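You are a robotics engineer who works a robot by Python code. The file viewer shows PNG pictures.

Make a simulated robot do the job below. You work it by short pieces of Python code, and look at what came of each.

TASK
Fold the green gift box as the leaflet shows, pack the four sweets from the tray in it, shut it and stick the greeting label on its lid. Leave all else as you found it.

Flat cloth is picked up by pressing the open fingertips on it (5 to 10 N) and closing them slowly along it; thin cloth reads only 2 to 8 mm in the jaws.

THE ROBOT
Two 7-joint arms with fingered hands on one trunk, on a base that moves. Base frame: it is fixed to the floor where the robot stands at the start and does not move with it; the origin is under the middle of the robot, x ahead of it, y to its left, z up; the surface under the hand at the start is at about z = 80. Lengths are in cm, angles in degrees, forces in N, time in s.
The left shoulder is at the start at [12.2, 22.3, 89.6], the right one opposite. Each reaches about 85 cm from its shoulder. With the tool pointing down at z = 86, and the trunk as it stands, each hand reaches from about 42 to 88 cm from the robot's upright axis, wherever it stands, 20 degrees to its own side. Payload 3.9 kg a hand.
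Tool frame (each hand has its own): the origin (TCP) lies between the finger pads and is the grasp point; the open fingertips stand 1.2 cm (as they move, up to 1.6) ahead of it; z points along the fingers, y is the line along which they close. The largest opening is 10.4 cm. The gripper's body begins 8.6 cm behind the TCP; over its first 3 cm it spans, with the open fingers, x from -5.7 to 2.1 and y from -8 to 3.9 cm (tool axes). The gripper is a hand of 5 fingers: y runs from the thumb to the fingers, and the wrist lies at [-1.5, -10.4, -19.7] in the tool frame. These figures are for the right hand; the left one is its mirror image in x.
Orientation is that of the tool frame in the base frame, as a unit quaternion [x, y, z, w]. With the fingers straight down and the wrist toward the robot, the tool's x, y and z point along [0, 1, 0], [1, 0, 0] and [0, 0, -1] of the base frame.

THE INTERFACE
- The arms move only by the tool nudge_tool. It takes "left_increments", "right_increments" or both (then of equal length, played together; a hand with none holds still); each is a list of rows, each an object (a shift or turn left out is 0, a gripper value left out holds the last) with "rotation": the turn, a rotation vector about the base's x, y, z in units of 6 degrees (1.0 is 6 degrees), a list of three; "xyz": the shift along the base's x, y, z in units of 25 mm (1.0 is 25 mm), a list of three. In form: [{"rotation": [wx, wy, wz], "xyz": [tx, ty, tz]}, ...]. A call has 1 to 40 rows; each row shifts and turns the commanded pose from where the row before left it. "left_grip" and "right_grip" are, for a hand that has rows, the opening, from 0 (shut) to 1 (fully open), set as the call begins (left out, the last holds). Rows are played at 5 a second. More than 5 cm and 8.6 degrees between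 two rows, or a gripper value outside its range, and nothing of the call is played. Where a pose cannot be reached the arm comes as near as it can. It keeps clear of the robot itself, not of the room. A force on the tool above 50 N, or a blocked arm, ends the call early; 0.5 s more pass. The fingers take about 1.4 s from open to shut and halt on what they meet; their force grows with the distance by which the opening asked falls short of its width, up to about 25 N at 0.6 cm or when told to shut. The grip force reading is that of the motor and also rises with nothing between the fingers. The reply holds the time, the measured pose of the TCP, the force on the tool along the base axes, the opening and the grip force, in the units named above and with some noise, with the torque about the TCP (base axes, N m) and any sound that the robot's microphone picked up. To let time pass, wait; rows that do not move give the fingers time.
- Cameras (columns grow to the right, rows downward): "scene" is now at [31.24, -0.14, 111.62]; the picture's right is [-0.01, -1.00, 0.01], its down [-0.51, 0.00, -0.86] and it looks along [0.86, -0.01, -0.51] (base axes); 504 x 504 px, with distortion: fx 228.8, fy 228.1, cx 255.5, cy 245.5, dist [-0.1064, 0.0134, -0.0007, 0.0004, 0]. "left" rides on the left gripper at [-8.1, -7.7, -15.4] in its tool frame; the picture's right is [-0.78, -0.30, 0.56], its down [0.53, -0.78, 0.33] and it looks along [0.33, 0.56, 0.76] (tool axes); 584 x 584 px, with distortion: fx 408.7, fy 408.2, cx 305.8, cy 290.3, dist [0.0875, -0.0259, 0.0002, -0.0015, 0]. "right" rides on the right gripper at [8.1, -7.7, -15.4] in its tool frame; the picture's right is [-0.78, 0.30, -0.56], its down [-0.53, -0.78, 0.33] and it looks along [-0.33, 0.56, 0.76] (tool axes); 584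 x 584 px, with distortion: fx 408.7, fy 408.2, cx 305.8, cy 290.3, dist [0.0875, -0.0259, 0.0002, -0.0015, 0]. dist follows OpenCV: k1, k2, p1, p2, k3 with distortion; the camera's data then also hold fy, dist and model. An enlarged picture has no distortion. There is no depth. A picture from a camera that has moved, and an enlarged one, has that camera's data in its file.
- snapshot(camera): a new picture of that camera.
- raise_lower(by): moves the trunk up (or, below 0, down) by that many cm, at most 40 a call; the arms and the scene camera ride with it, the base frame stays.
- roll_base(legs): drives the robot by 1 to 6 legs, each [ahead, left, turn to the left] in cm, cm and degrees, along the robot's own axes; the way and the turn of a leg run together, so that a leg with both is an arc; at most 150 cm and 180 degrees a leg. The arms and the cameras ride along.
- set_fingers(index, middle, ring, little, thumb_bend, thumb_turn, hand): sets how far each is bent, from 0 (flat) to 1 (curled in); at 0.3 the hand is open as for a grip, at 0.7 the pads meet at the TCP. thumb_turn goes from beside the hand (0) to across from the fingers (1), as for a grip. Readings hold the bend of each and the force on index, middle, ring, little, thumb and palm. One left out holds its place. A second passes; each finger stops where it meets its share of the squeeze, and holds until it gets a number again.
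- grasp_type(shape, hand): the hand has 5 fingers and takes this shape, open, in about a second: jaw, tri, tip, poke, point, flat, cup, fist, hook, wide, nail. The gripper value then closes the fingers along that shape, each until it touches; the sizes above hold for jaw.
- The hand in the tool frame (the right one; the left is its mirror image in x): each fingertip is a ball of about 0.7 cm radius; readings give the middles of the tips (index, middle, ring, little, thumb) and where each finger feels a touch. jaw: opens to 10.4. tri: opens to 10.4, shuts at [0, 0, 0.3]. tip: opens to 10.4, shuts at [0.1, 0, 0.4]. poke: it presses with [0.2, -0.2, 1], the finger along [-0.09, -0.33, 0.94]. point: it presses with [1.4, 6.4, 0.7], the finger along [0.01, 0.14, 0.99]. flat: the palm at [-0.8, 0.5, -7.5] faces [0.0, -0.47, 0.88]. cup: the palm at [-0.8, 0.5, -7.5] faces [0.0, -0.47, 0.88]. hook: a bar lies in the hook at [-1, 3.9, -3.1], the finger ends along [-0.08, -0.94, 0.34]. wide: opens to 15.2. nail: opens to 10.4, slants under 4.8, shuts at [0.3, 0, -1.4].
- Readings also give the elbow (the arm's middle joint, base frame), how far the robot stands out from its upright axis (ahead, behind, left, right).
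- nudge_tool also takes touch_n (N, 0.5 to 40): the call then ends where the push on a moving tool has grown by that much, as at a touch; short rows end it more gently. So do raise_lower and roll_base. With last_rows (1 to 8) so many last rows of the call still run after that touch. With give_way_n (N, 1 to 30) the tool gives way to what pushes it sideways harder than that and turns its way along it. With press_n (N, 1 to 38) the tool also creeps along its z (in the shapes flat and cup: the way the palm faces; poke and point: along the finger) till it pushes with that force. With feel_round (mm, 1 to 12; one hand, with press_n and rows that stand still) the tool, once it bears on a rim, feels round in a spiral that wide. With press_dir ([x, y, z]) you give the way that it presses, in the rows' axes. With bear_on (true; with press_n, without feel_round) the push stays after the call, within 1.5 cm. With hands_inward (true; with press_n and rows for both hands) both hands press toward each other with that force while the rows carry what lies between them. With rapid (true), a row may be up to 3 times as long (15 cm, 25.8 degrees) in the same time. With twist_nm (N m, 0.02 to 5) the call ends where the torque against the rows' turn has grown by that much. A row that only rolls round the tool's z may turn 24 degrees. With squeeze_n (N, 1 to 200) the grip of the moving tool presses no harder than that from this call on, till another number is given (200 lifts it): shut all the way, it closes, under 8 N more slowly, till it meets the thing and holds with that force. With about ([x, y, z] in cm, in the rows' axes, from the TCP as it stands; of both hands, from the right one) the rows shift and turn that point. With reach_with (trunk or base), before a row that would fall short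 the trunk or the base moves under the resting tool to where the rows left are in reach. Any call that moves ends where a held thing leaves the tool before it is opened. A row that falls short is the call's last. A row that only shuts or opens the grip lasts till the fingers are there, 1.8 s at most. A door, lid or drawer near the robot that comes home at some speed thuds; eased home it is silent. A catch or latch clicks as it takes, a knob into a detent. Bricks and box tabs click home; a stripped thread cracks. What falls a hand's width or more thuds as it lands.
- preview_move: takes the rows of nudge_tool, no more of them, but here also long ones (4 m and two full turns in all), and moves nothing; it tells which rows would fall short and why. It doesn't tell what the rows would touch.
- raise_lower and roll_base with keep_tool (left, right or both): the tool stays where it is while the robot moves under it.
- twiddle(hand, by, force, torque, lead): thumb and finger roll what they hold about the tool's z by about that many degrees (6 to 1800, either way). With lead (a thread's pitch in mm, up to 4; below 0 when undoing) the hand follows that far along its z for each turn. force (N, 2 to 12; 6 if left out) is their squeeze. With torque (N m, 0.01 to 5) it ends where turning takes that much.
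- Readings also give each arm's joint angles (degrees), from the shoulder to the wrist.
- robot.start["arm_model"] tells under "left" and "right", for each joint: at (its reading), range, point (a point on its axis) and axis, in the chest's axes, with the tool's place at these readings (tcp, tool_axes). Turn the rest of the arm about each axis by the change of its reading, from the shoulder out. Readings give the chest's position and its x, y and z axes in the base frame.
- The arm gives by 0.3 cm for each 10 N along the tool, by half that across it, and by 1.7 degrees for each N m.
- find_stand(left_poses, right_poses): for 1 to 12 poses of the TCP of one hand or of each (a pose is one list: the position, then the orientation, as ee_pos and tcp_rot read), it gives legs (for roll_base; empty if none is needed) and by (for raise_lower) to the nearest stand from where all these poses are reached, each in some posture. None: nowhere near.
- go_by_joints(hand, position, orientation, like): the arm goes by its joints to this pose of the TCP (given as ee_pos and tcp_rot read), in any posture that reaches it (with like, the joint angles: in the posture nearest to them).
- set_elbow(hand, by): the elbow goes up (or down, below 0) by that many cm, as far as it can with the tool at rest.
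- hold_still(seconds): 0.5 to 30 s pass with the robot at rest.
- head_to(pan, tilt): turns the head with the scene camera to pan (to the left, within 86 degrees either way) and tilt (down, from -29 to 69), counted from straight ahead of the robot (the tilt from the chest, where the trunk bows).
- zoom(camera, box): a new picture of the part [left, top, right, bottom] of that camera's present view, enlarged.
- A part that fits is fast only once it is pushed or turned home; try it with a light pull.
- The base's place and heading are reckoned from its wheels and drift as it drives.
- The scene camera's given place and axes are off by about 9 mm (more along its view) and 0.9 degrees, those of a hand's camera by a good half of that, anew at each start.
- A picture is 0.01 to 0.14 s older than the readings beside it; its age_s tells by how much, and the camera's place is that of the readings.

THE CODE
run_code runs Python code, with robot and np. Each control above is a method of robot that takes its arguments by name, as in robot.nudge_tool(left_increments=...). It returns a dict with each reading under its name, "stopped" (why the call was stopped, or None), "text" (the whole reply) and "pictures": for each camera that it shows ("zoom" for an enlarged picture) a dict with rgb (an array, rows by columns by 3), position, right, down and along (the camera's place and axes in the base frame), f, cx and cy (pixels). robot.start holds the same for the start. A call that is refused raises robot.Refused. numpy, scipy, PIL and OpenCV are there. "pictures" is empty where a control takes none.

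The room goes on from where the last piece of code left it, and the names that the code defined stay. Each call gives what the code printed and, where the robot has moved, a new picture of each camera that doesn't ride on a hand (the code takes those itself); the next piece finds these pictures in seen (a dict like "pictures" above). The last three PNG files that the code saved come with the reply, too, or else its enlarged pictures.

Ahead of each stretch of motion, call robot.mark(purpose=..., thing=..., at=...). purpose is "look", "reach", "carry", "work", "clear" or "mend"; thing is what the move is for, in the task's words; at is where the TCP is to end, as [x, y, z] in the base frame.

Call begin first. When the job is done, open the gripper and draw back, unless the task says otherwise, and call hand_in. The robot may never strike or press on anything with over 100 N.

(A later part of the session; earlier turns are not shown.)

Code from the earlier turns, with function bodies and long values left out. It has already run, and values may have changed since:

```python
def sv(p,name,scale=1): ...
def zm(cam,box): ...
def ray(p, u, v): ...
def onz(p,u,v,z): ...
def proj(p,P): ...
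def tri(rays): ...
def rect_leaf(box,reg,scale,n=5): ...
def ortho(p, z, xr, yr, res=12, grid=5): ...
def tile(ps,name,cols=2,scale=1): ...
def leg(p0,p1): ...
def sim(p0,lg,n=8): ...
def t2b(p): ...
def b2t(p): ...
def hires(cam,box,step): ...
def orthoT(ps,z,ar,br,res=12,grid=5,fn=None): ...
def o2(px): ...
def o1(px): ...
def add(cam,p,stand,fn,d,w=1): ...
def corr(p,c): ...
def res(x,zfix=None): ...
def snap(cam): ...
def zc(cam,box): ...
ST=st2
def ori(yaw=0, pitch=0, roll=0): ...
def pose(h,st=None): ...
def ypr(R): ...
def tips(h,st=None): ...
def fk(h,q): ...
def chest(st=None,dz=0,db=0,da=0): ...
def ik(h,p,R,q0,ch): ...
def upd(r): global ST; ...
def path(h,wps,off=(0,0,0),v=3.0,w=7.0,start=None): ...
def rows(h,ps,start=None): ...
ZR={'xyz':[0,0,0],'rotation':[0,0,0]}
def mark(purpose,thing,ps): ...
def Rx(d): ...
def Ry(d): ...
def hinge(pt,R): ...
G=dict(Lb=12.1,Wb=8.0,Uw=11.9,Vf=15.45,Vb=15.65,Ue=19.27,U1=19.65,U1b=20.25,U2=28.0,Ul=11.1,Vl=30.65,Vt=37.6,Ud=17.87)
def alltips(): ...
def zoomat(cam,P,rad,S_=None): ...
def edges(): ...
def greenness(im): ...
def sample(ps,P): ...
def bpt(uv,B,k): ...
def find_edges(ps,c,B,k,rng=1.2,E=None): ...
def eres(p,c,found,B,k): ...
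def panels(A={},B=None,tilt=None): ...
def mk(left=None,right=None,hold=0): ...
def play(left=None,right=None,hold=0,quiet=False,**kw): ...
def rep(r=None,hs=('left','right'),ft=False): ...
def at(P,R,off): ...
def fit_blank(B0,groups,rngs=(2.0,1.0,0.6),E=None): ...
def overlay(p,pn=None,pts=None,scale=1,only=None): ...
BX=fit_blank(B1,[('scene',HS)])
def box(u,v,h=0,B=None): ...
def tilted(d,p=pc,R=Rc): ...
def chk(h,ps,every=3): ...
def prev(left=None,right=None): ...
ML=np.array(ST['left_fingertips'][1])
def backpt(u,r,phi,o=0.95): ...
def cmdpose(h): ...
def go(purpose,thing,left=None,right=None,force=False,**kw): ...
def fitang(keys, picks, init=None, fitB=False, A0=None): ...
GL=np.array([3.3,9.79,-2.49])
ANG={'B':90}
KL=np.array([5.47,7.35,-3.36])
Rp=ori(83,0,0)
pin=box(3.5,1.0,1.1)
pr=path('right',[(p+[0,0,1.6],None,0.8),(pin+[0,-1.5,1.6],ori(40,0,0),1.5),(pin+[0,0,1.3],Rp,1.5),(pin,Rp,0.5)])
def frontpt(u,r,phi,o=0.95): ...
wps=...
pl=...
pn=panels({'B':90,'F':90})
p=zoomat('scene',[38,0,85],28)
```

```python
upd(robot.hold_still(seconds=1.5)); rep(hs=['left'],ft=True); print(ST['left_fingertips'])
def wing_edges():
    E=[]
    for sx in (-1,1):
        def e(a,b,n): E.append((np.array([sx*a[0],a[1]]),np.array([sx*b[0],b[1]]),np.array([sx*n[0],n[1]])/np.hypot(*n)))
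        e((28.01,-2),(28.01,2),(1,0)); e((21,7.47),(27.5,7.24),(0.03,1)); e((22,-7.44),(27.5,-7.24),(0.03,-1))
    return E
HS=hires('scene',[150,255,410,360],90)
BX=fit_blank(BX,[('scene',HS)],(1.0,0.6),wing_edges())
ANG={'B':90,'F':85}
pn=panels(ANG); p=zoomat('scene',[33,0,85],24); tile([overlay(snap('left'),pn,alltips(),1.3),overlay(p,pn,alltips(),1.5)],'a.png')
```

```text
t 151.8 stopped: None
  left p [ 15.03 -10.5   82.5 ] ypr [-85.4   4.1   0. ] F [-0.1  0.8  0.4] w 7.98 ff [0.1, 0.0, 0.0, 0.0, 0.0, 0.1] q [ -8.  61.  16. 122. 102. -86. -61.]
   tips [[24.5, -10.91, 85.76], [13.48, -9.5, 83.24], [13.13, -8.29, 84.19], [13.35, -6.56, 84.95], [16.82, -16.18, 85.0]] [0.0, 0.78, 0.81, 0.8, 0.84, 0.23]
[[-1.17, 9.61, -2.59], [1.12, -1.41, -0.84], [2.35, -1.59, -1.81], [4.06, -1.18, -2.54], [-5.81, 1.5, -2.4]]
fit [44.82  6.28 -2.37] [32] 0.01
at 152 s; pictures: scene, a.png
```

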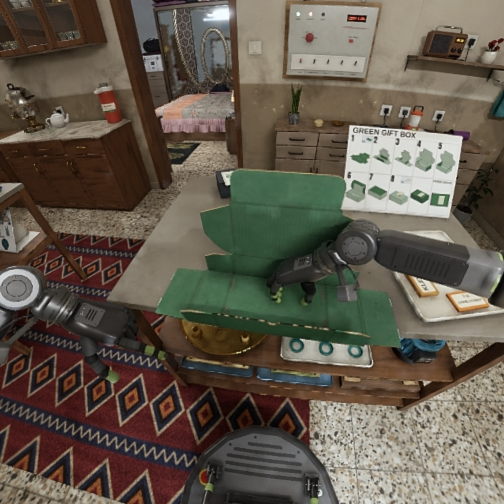

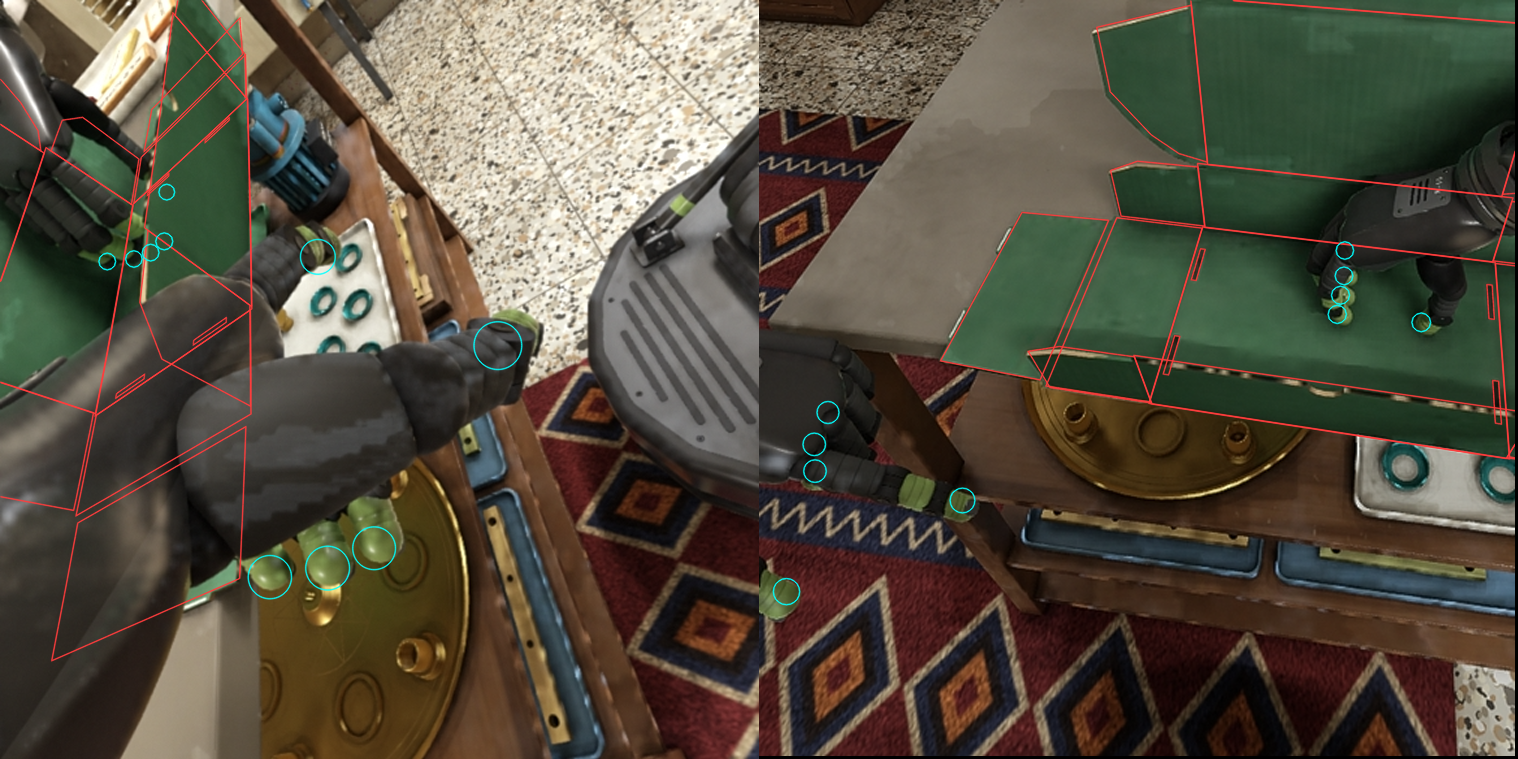

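```python
XL=np.array([-1.17,9.61,-2.59])
def earpt(s,f,psi,r=6.5,h=2.5,o=0.95,lean=0.0):
    a=np.radians(psi); d=np.array([s*np.cos(a),-f*np.sin(a)]); n=np.array([s*np.sin(a),f*np.cos(a)])
    q=np.array([s*12.1,f*(8.14+lean)])+r*d+o*n; return box(q[0],q[1],h)
th=BX[2]; Re=ori(-88+th,-14,0)
wps=[(earpt(-1,-1,-14),Re,2.0)]+[(earpt(-1,-1,a,lean=0.1),Re,1.5) for a in (0,13,26,39,52,65,78,91,104,116,128)]
pl=path('left',wps,off=XL)
go('work','green gift box: ears',pl,hold=2); rep(hs=['left'],ft=True)
pn=panels({**ANG,'eLF':128}); p=zoomat('scene',[33,4,85],20); tile([overlay(snap('left'),pn,alltips(),1.3),overlay(p,pn,alltips(),1.5)],'a.png')
```

```text
t 157.0 stopped: None
  left p [26.26  5.35 82.68] ypr [-90.2 -13.9  -0.5] F [4.3 3.5 2.3] w 8.28 ff [5.0, 0.0, 0.0, 0.0, 0.0, 0.1] q [  53.   37.  -38.  100.   77. -100.  -44.]
t 157.0 stopped: None
  left p [26.26  5.35 82.68] ypr [-90.2 -13.9  -0.5] F [4.3 3.5 2.3] w 8.28 ff [5.0, 0.0, 0.0, 0.0, 0.0, 0.1] q [  53.   37.  -38.  100.   77. -100.  -44.]
   tips [[37.05, 4.31, 83.51], [26.21, 6.29, 87.76], [26.17, 7.8, 88.23], [26.14, 9.58, 88.78], [27.87, 1.22, 83.87]] [0.0, 0.95, 0.95, 0.95, 0.87, 0.67]
at 157 s; pictures: scene, a.png
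```

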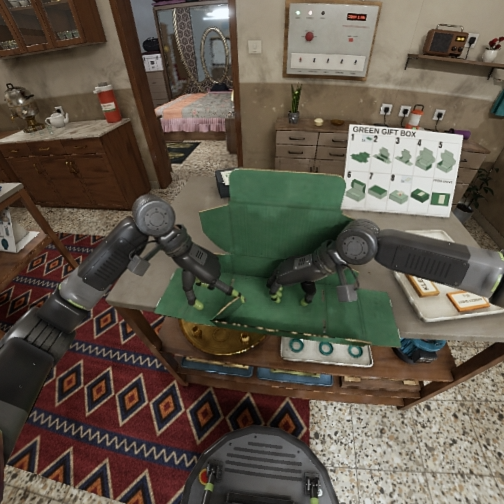

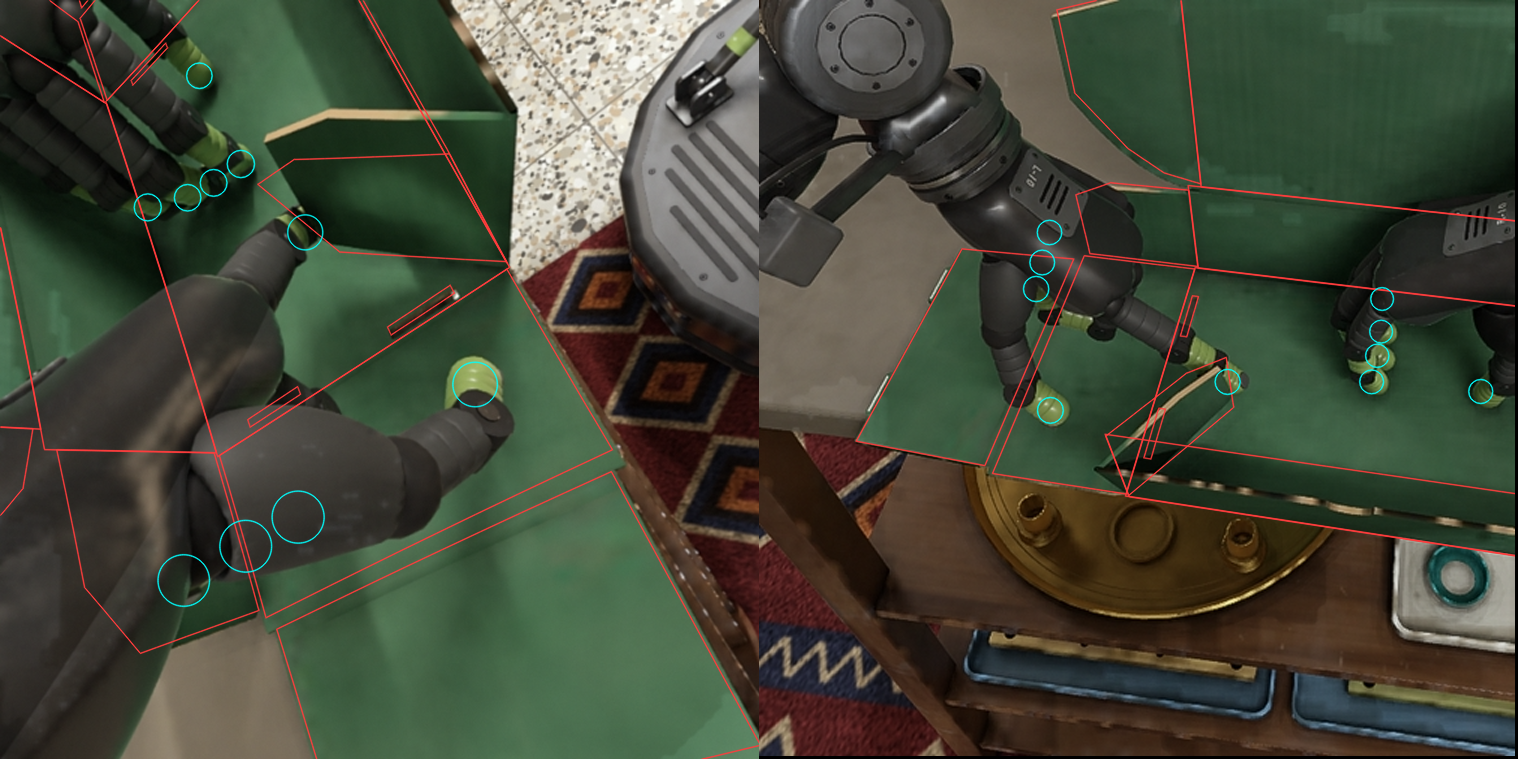

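```python
wps=[(box(-9.5,-1.2,2.7),Re,1.0),(box(-16,0.8,3),Re,2.2),(box(-22.5,3.5,3),ori(-84+th,-14,0),2.6),(box(-22.5,10.3,2.7),ori(-82+th,-14,0),2.6),(earpt(-1,1,-10,r=6.2),ori(-82+th,-14,0),2.0)]
pl=path('left',wps,off=XL)
go('reach','green gift box: ears',pl,hold=1); rep(hs=['left'],ft=True)
pn=panels({**ANG,'eLF':85}); p=zoomat('scene',[33,4,85],20); tile([overlay(snap('left'),pn,alltips(),1.3),overlay(p,pn,alltips(),1.5)],'a.png')
```

```text
t 160.6 stopped: None
  left p [16.98 17.55 82.56] ypr [-84.9 -14.5   0.4] F [ 0.6 -0.5 -0.2] w 7.41 ff [0.1, 0.1, 0.0, 0.0, 0.1, 0.0] q [ 66.  32. -38.  63.  72. -98. -67.]
t 160.6 stopped: None
  left p [16.98 17.55 82.56] ypr [-84.9 -14.5   0.4] F [ 0.6 -0.5 -0.2] w 7.41 ff [0.1, 0.1, 0.0, 0.0, 0.1, 0.0] q [ 66.  32. -38.  63.  72. -98. -67.]
   tips [[26.99, 17.35, 82.56], [16.91, 18.41, 87.66], [16.73, 19.9, 88.15], [16.54, 21.66, 88.73], [18.98, 13.58, 83.67]] [0.0, 0.95, 0.95, 0.95, 0.87, 0.67]
at 161 s; pictures: scene, a.png
```

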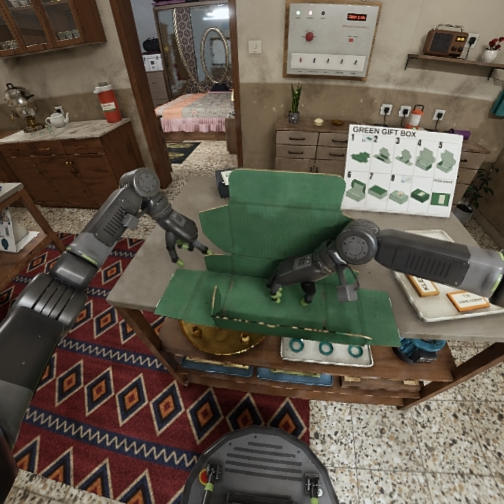

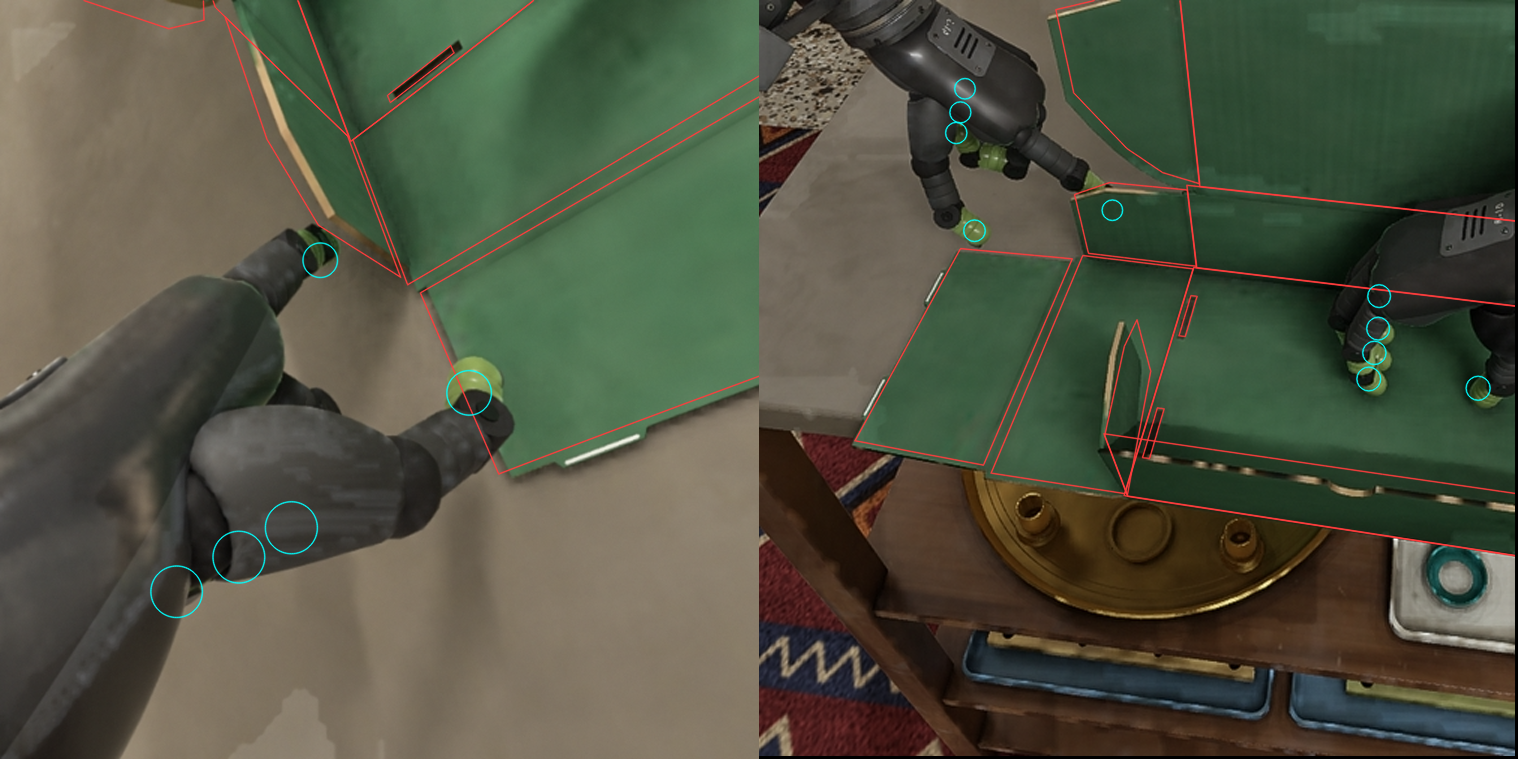

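```python
wps=[(earpt(-1,1,a,r=r,h=2.3),ori(yw+th,-14,0),1.4) for a,r,yw in [(0,6.0,-86),(13,5.9,-86),(26,5.8,-84),(39,5.6,-82),(52,5.4,-80),(65,5.3,-78),(78,5.2,-75),(91,5.1,-73),(104,5.1,-71),(116,5.1,-70),(127,5.1,-69)]]
pl=path('left',wps,off=XL)
go('work','green gift box: ears',pl,hold=2); rep(hs=['left'],ft=True)
ANG={'B':90,'F':79,'eLF':83}
pn=panels({**ANG,'eLB':127}); p=zoomat('scene',[33,6,85],20); tile([overlay(snap('left'),pn,alltips(),1.3),overlay(p,pn,alltips(),1.5)],'a.png')
```

```text
t 163.6 stopped: None
  left p [25.31  7.79 82.36] ypr [-71.5 -13.5  -0.2] F [-1.1 -0.9 -0.2] w 8.02 ff [1.3, 0.0, 0.0, 0.0, 0.0, 0.1] q [ 52.  38. -37.  99.  71. -94. -30.]
t 163.6 stopped: None
  left p [25.31  7.79 82.36] ypr [-71.5 -13.5  -0.2] F [-1.1 -0.9 -0.2] w 8.02 ff [1.3, 0.0, 0.0, 0.0, 0.0, 0.1] q [ 52.  38. -37.  99.  71. -94. -30.]
   tips [[35.32, 10.63, 82.9], [24.94, 8.62, 87.45], [24.41, 10.04, 87.92], [23.81, 11.71, 88.48], [28.15, 4.38, 83.54]] [0.0, 0.95, 0.95, 0.95, 0.87, 0.67]
at 164 s; pictures: scene, a.png
```

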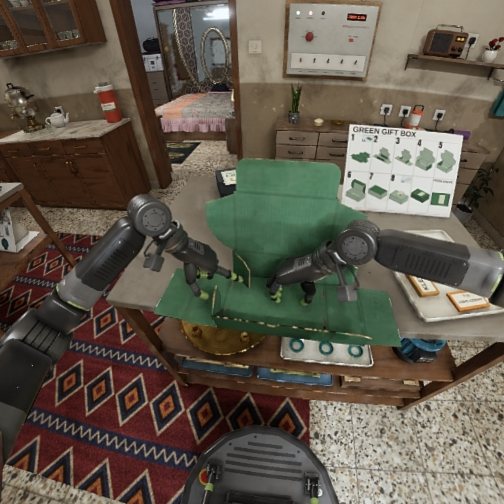

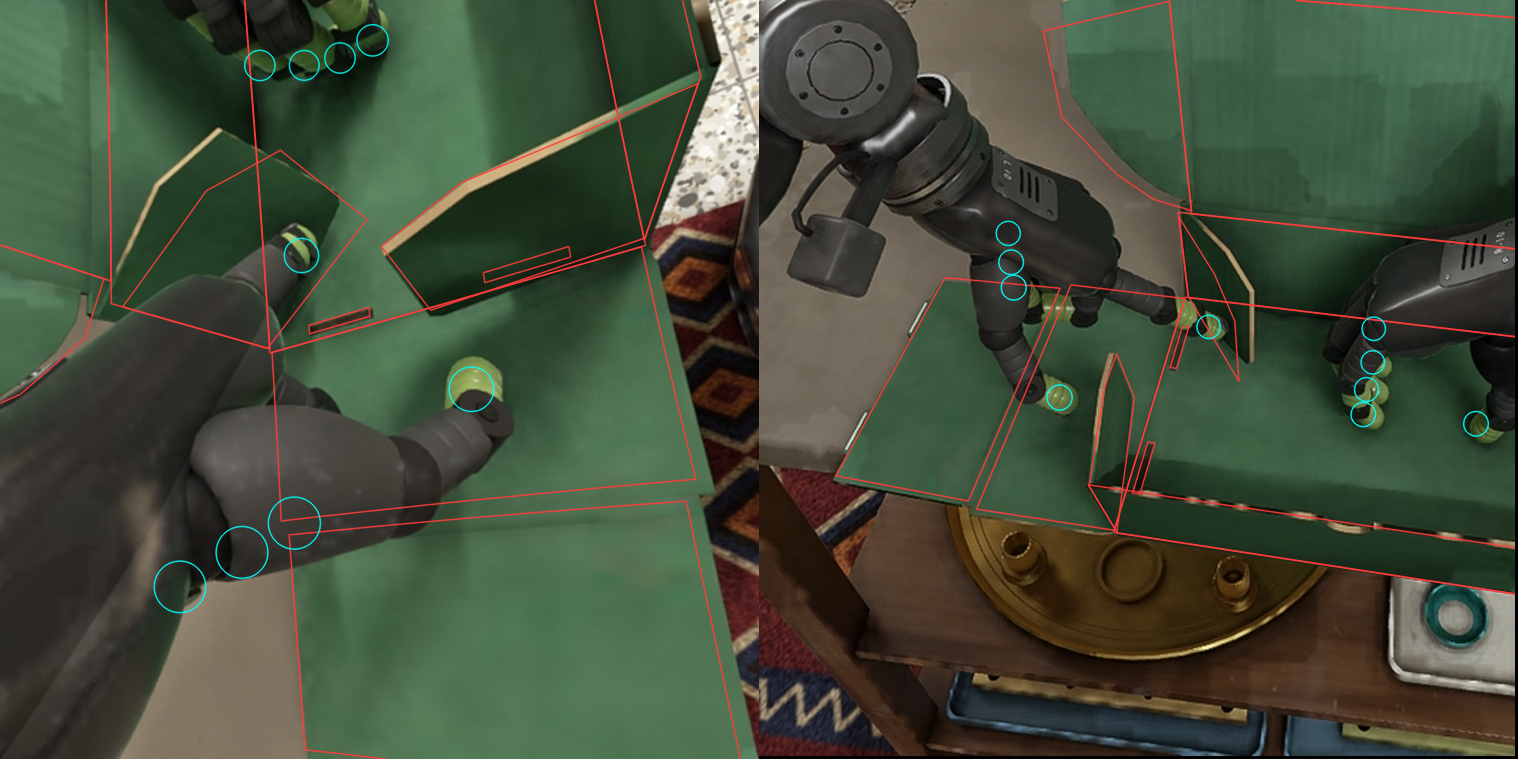

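```python
wps=[(box(-13,2.6,3.0),ori(-72+th,-14,0),1.6),(box(-18.5,2,5),ori(-76+th,-12,0),2.4)]
pl=path('left',wps,off=XL)
go('clear','green gift box: ears',pl,hold=2)
pn=panels({**ANG,'eLB':88,'B':84}); p=zoomat('scene',[37,6,88],24); pl_=snap('left'); tile([overlay(pl_,pn,alltips(),1.3),overlay(p,pn,alltips(),1.5)],'a.png')
```

```text
t 166.1 stopped: None
  left p [16.4   8.32 84.37] ypr [-78.  -12.2   0.2] F [-0.   0.1  0.6] w 7.49 ff [0.0, 0.0, 0.0, 0.0, 0.1, 0.1] q [ 52.  47. -31.  93.  80. -97. -48.]
at 166 s; pictures: scene, a.png
```

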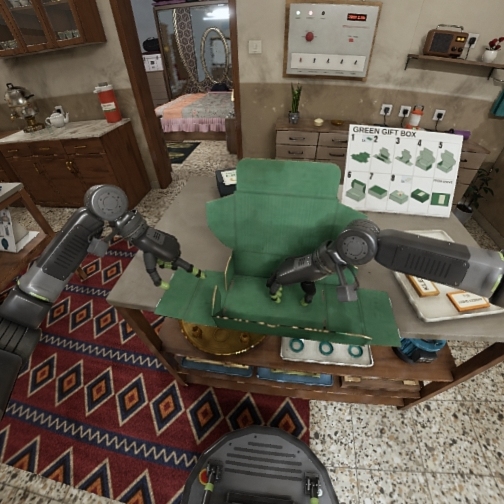

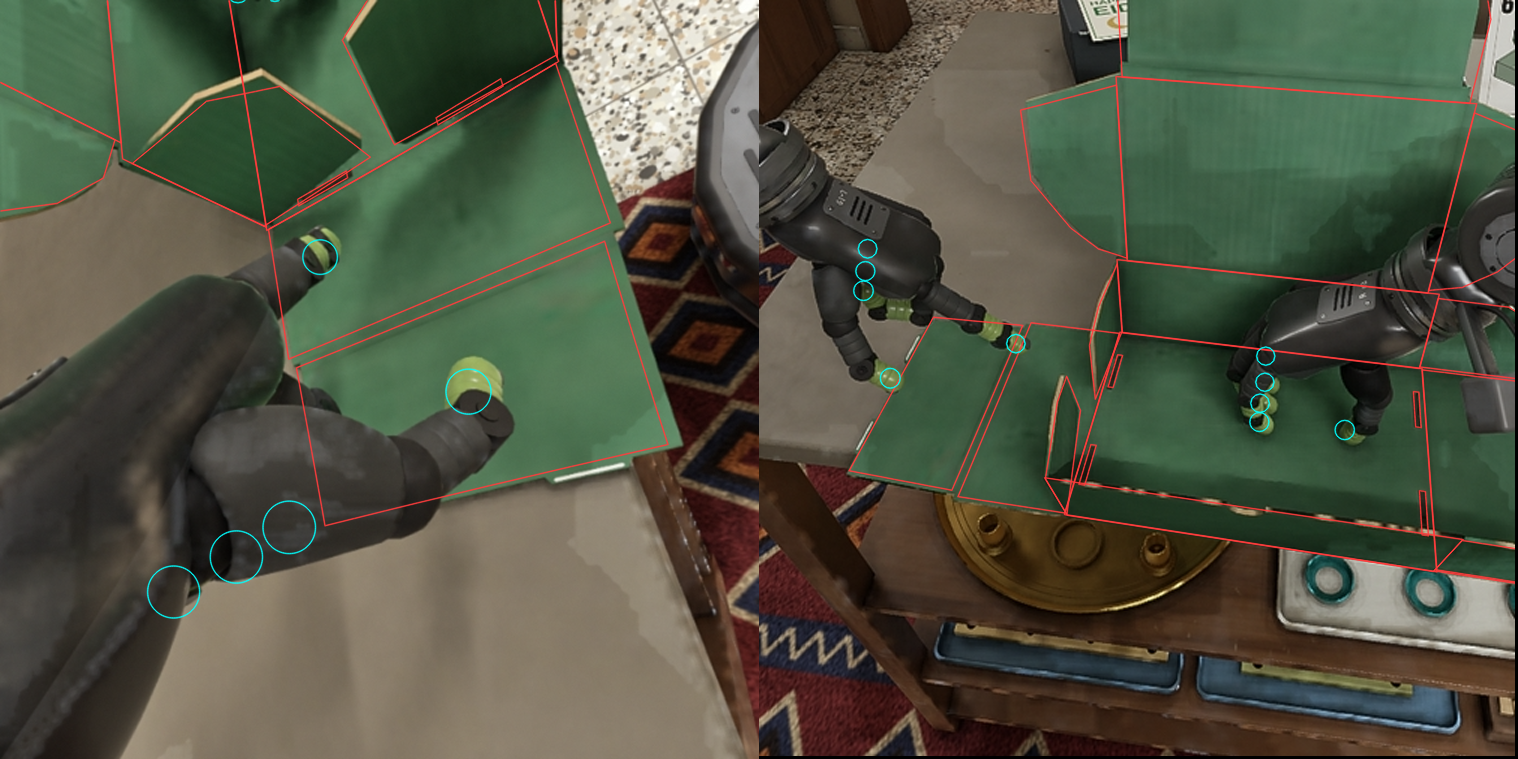

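```python
ANG={'B':78,'F':79,'eLF':83,'eLB':89}
upd(robot.grasp_type(shape='flat',hand='left'))
Rw=ori(-47+th,22,0)
pl=path('left',[(box(-20.5,-6,5),ori(-70,6,0),3.2),(box(-21,-12,1.5),ori(-56,16,0),2.8),(box(-20.5,-11.5,-2.4),Rw,1.8),(box(-19.3,-7.3,-2.2),Rw,1.3)],off=GL)
chk('left',pl,4)
go('reach','green gift box: left side',pl,hold=2); rep(hs=['left'],ft=True); print(ST['left_fingertips'])
pn=panels(ANG); p=zoomat('scene',[26,0,82],14); pl_=snap('left'); tile([overlay(pl_,pn,alltips(),1.3),overlay(p,pn,alltips(),1.5)],'a.png')
```

```text
0 [ 47.  56. -32. 101.  89. -88. -45.] 0.0 elb [ -3. -22.  96.] wr [  8.   4. 105.]
   4 [ 37.  95. -59. 125. 122. -33. -63.] 0.0 elb [-10. -36. 110.] wr [  4. -12.  98.]
   8 [ 104.  100. -147.  129.  151.   -9. -104.] 0.02 elb [ -9. -41. 107.] wr [  5. -21.  88.]
   12 [ 104.   91. -147.  128.  164.   -2. -109.] 2.18 elb [-10. -36. 107.] wr [  7. -18.  89.]
   13 [ -20.   82.  -21.  124.  150.   -4. -100.] 0.02 elb [ -9. -37. 103.] wr [  7. -18.  86.]
t 171.1 stopped: None
  left p [21.19 -7.97 72.18] ypr [-49.6  22.   -0.4] F [-0.1  0.5  0.8] w 9.58 ff [0.0, 0.0, 0.0, 0.1, 0.1, 0.0] q [-25.  36.  14. 123.  82. -53. -55.]
t 171.1 stopped: None
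  left p [21.19 -7.97 72.18] ypr [-49.6  22.   -0.4] F [-0.1  0.5  0.8] w 9.58 ff [0.0, 0.0, 0.0, 0.1, 0.1, 0.0] q [-25.  36.  14. 123.  82. -53. -55.]
   tips [[28.06, -3.67, 78.0], [27.45, -1.25, 77.92], [25.2, -0.08, 78.03], [21.86, -0.0, 78.28], [26.48, -8.78, 78.72]] [0.0, 0.0, 0.0, 0.0, 0.32, 0.0]
[[-1.22, 9.6, -2.39], [1.02, 10.61, -1.92], [3.37, 9.77, -2.4], [5.59, 7.55, -3.58], [-4.1, 5.68, -4.73]]
at 171 s; pictures: scene, a.png
```

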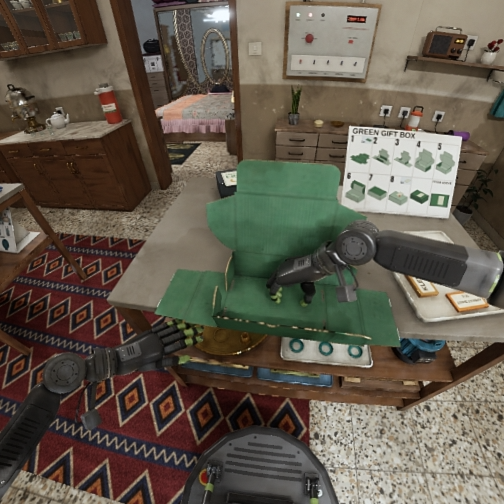

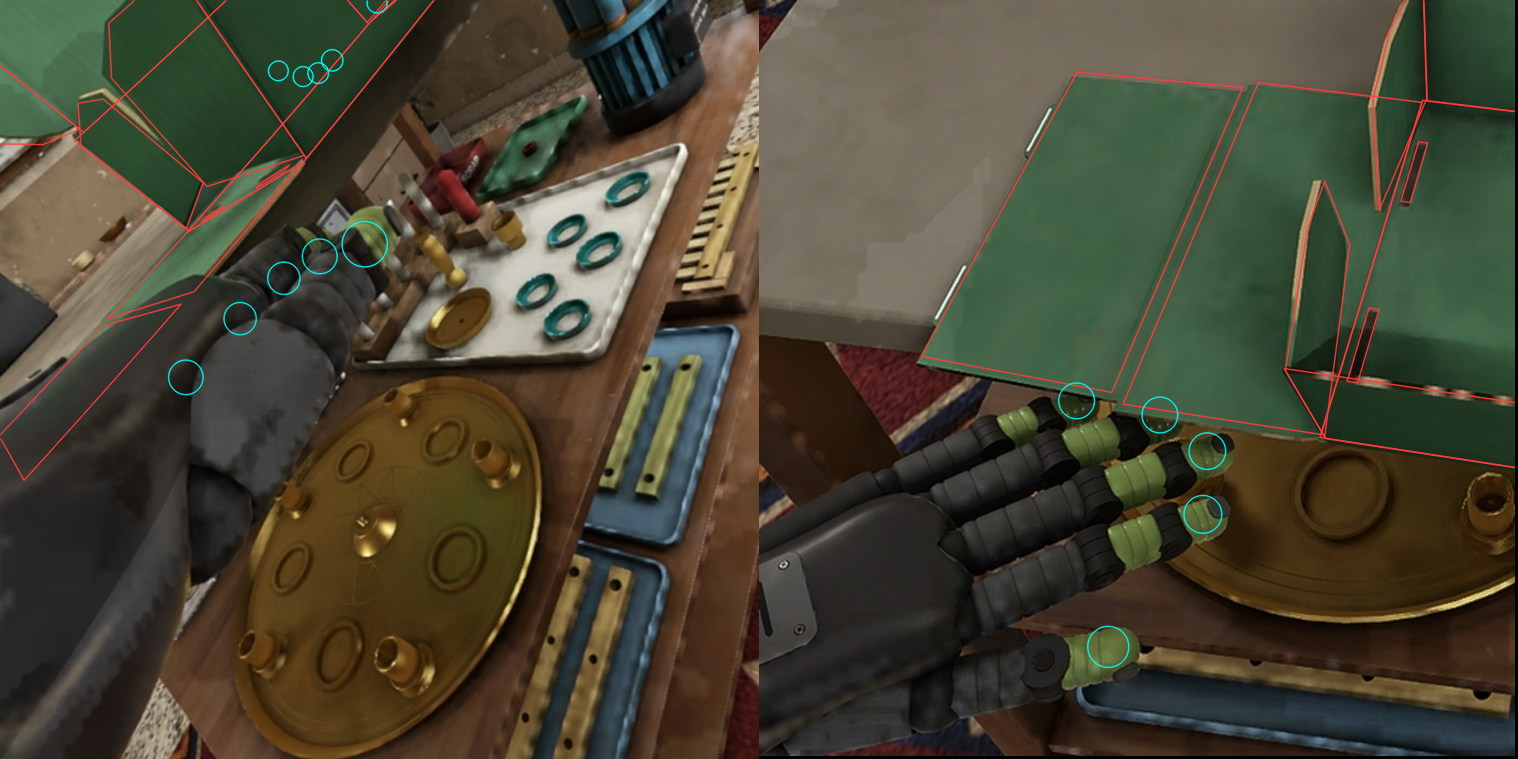

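```python
def wingpt(s,r,al,v,o=0.95):
    a=np.radians(al); return box(s*(12.3+r*np.cos(a)+o*np.sin(a)),v,r*np.sin(a)-o*np.cos(a))
pl=path('left',[(box(-19.3,-6.9,-0.9),Rw,0.8),(box(-19.4,-6.8,1.1),Rw,0.7),(box(-19.4,-4.8,2.4),ori(-53+th,22,0),1.0)],off=GL)
pl+=path('left',[(wingpt(-1,6.3,50,-3.2),ori(-63+th,20,0),1.2),(wingpt(-1,6.5,70,-1),ori(-76+th,16,0),1.2),(wingpt(-1,6.6,89,0),ori(-85+th,12,0),0.8)],off=ML,start=pl[-1])
go('work','green gift box: left side',pl,hold=2); rep(hs=['right'])
pn=panels({**ANG,'wL':89,'eLF':90,'eLB':90}); p=zoomat('scene',[33,6,88],22); pl_=snap('left'); pr_=snap('right'); tile([overlay(pl_,pn,alltips(),1.2),overlay(p,pn,alltips(),1.39),overlay(pr_,pn,alltips(),1.2)],'a.png',3)
```

```text
t 175.6 stopped: None
  left p [21.34  5.24 82.81] ypr [-87.6  12.4   0.4] F [-6.  -1.2  0.9] w 9.58 ff [0.0, 6.3, 0.0, 0.1, 0.1, 0.0] q [ 37.  45. -19.  94.  97. -90. -63.]
t 175.6 stopped: None
  right p [48.14  7.39 81.43] ypr [82.8 -0.5 -0.3] F [-0.4  5.7 19.5] w 4.78 ff [15.7, 3.3, 0.0, 0.1, 0.0, 0.0] q [ 88.  34. -95.  97.  98. -47. -26.]
at 176 s; pictures: scene
```

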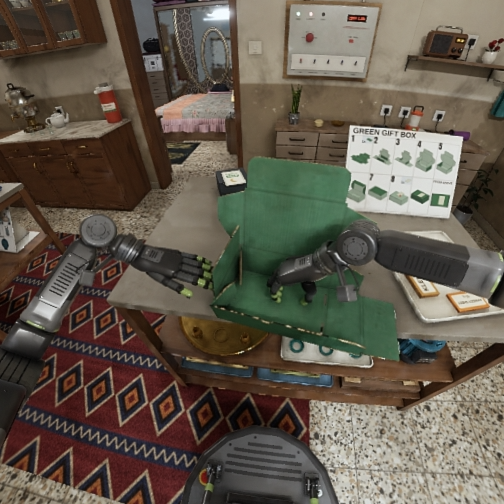

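View /workdir/runs/start0/a.png

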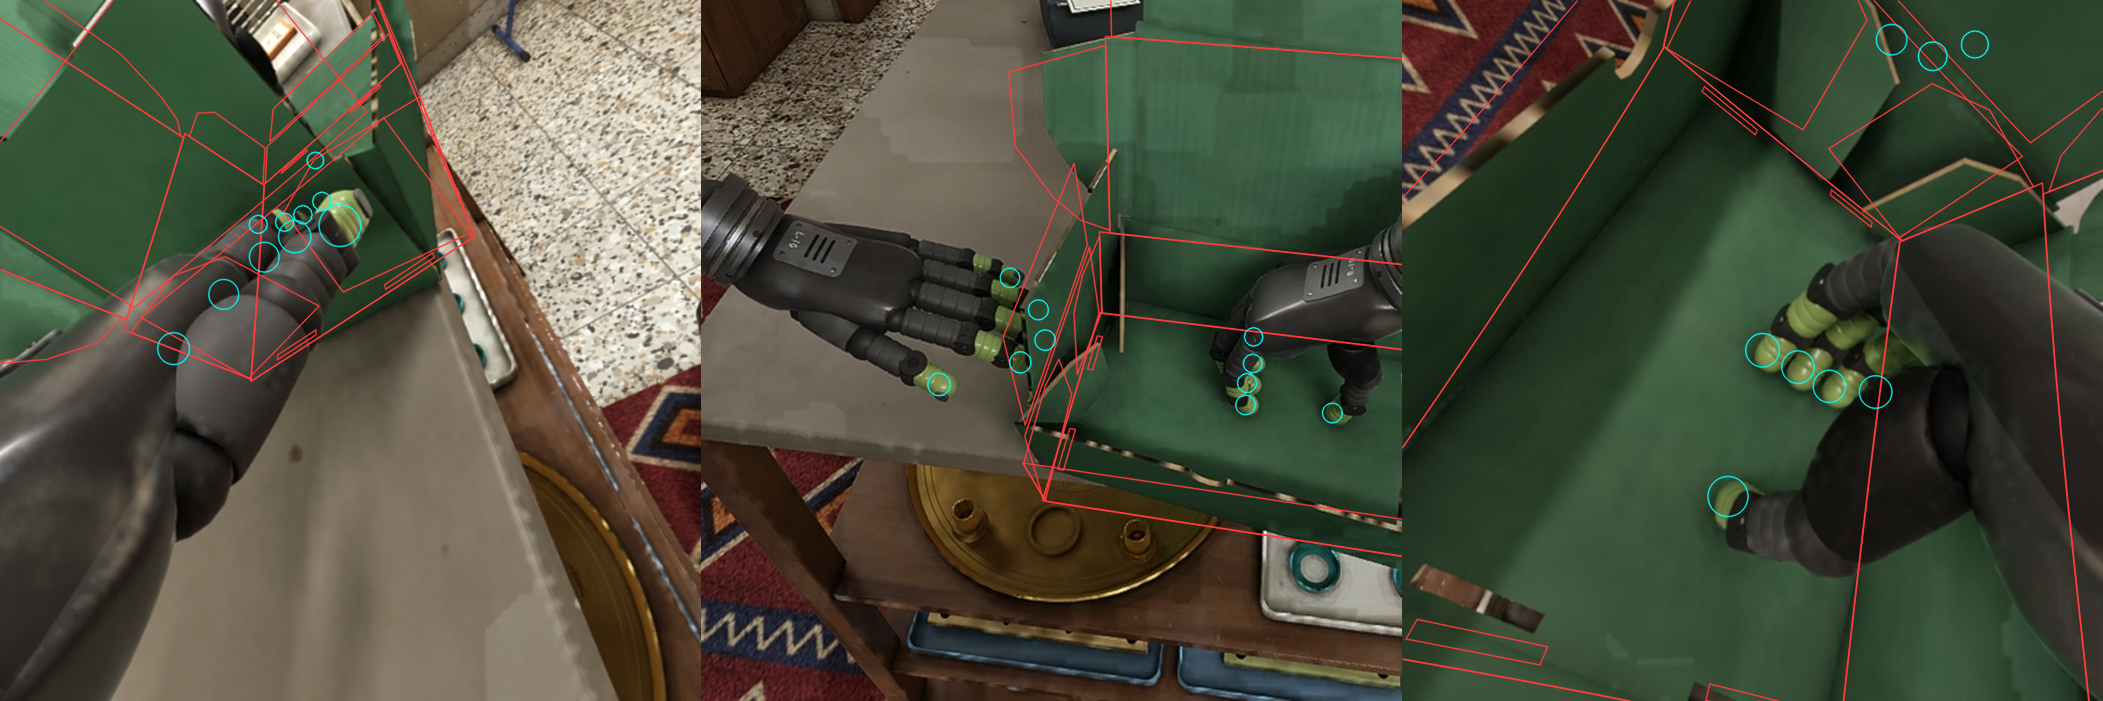

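```python
pS=zoomat('scene',[36,9,87],15); pS2=zoomat('scene',[48,6,88],32); pR=zc('right',[150,0,584,434]); pL=zc('left',[100,0,450,350])
tile([overlay(pS,None,None,1.6),overlay(pS2,None,None,1.6),overlay(pR,None,None,1.38),overlay(pL,None,None,1.38)],'a.png')
```

```text
at 176 s; pictures: a.png
```

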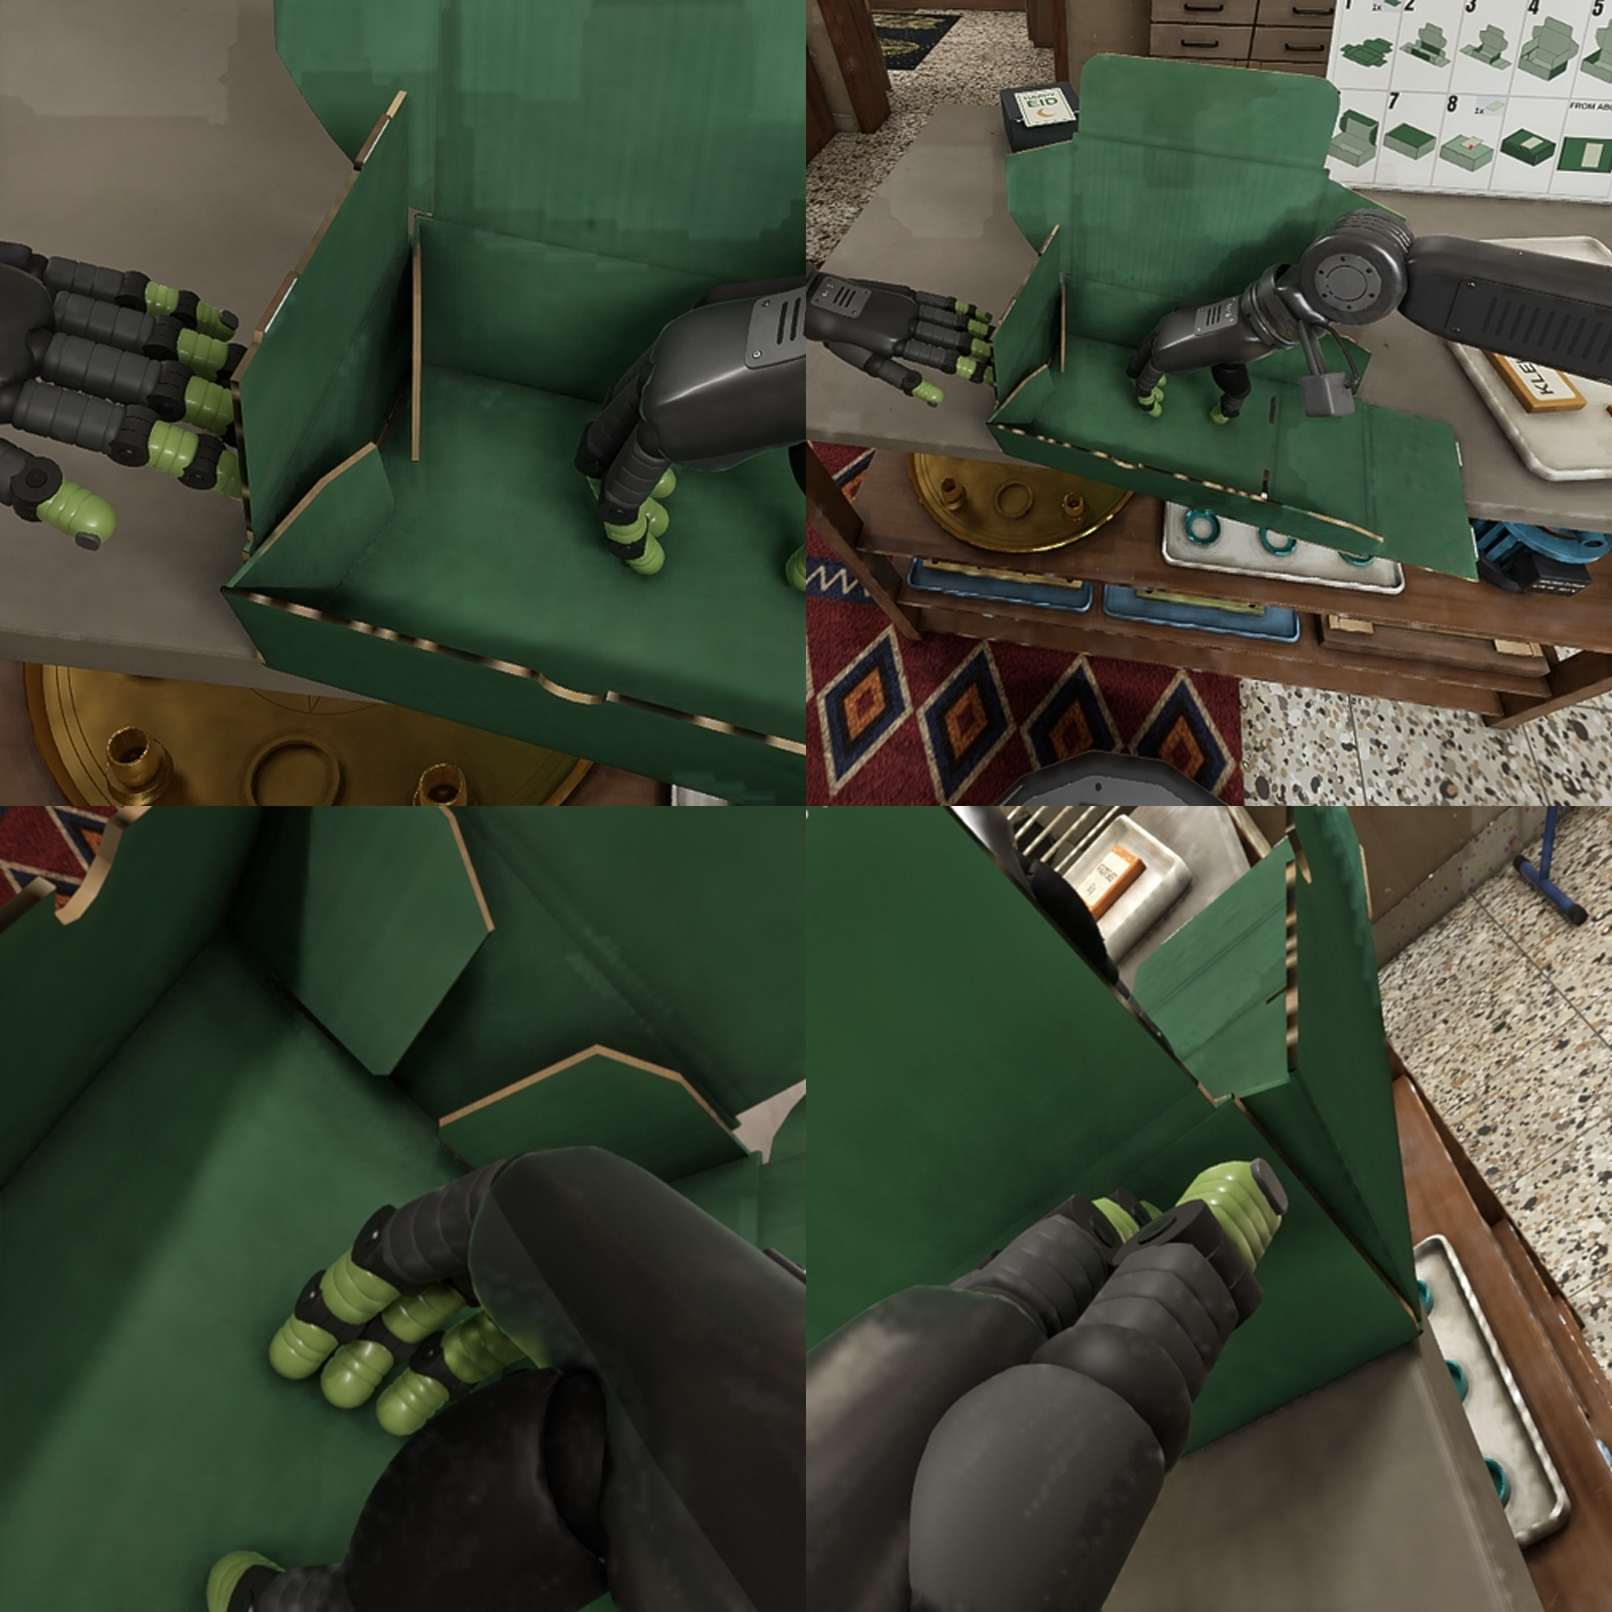

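```python
G['U1']=19.85;G['U1b']=20.45
pk=[(pS2,1.6,806,0,'iR',2,(1453,423)),(pS2,1.6,806,0,'iR',1,(1477,580)),(pS2,1.6,806,0,'F',3,(989,423)),(pS2,1.6,806,0,'F',0,(1004,450)),(pS2,1.6,806,0,'lid',3,(1074,135)),(pS2,1.6,806,0,'lid',2,(1326,170)),(pS2,1.6,806,0,'dL',4,(1007,155)),
(pS,1.6,0,0,'F',3,(228,590)),(pS,1.6,0,0,'F',0,(268,662)),(pS,1.6,0,0,'eLF',2,(375,446)),(pS,1.6,0,0,'eLB',1,(415,461)),(pS,1.6,0,0,'iL',2,(405,93)),(pS,1.6,0,0,'iL',1,(238,383)),(pS,1.6,0,0,'B',3,(414,214)),(pS,1.6,0,0,'wL',1,(252,553)),
(pR,1.38,0,806,'eLF',2,(492,930)),(pR,1.38,0,806,'eLB',2,(597,1047)),(pR,1.38,0,806,'eLB',3,(684,1075))]
BX[:]=[44.8,6.8,-10]
A=fitang(['B','lid','F','eLF','eLB','wL','iL'],pk,[78,0,75,105,105,92,0],fitB=True)
```

```text
{'B': np.float64(76.6), 'lid': np.float64(2.1), 'F': np.float64(80.8), 'eLF': np.float64(108.1), 'eLB': np.float64(109.9), 'wL': np.float64(94.6), 'iL': np.float64(-1.2)} [44.85  6.88 -9.67] res 20.2
at 176 s; pictures: none, as the robot has not moved
```

```python
BX[:]=[44.85,6.88,-9.67]; th=BX[2]
def sidept(s,x,v,h): return box(s*(12.3-x),v,h)
pl=path('left',[(sidept(-1,-4,0,6.6),ori(-88+th,13,0),1.6),(sidept(-1,-9.5,0,8),ori(-88+th,15,0),2.4)],off=ML)
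go('work','green gift box: left side',pl,quiet=True)
upd(robot.grasp_type(shape='jaw',hand='left')); rep(hs=['left'],ft=True)
ANG={'B':77,'F':80,'eLF':90,'eLB':90,'wL':55}
pn=panels(ANG); pS=zoomat('scene',[33,9,87],18); pR=snap('right'); tile([overlay(pS,pn,alltips(),1.5),overlay(pR,pn,alltips(),1.3)],'a.png')
```

```text
t 178.3 stopped: None
  left p [13.6  10.68 83.49] ypr [-97.8  14.5  -0.1] F [ 0.8  0.4 -0.3] w 9.73 ff [0.0, 0.0, 0.0, 0.0, 0.1, 0.0] q [  56.   42.  -27.   60.  101. -105.  -87.]
   tips [[19.38, 9.33, 84.85], [19.9, 10.96, 84.65], [20.22, 12.62, 85.18], [19.5, 14.51, 87.13], [8.41, 10.84, 81.7]] [0.3, 0.27, 0.26, 0.24, 0.32, 0.92]
at 178 s; pictures: scene, a.png
```

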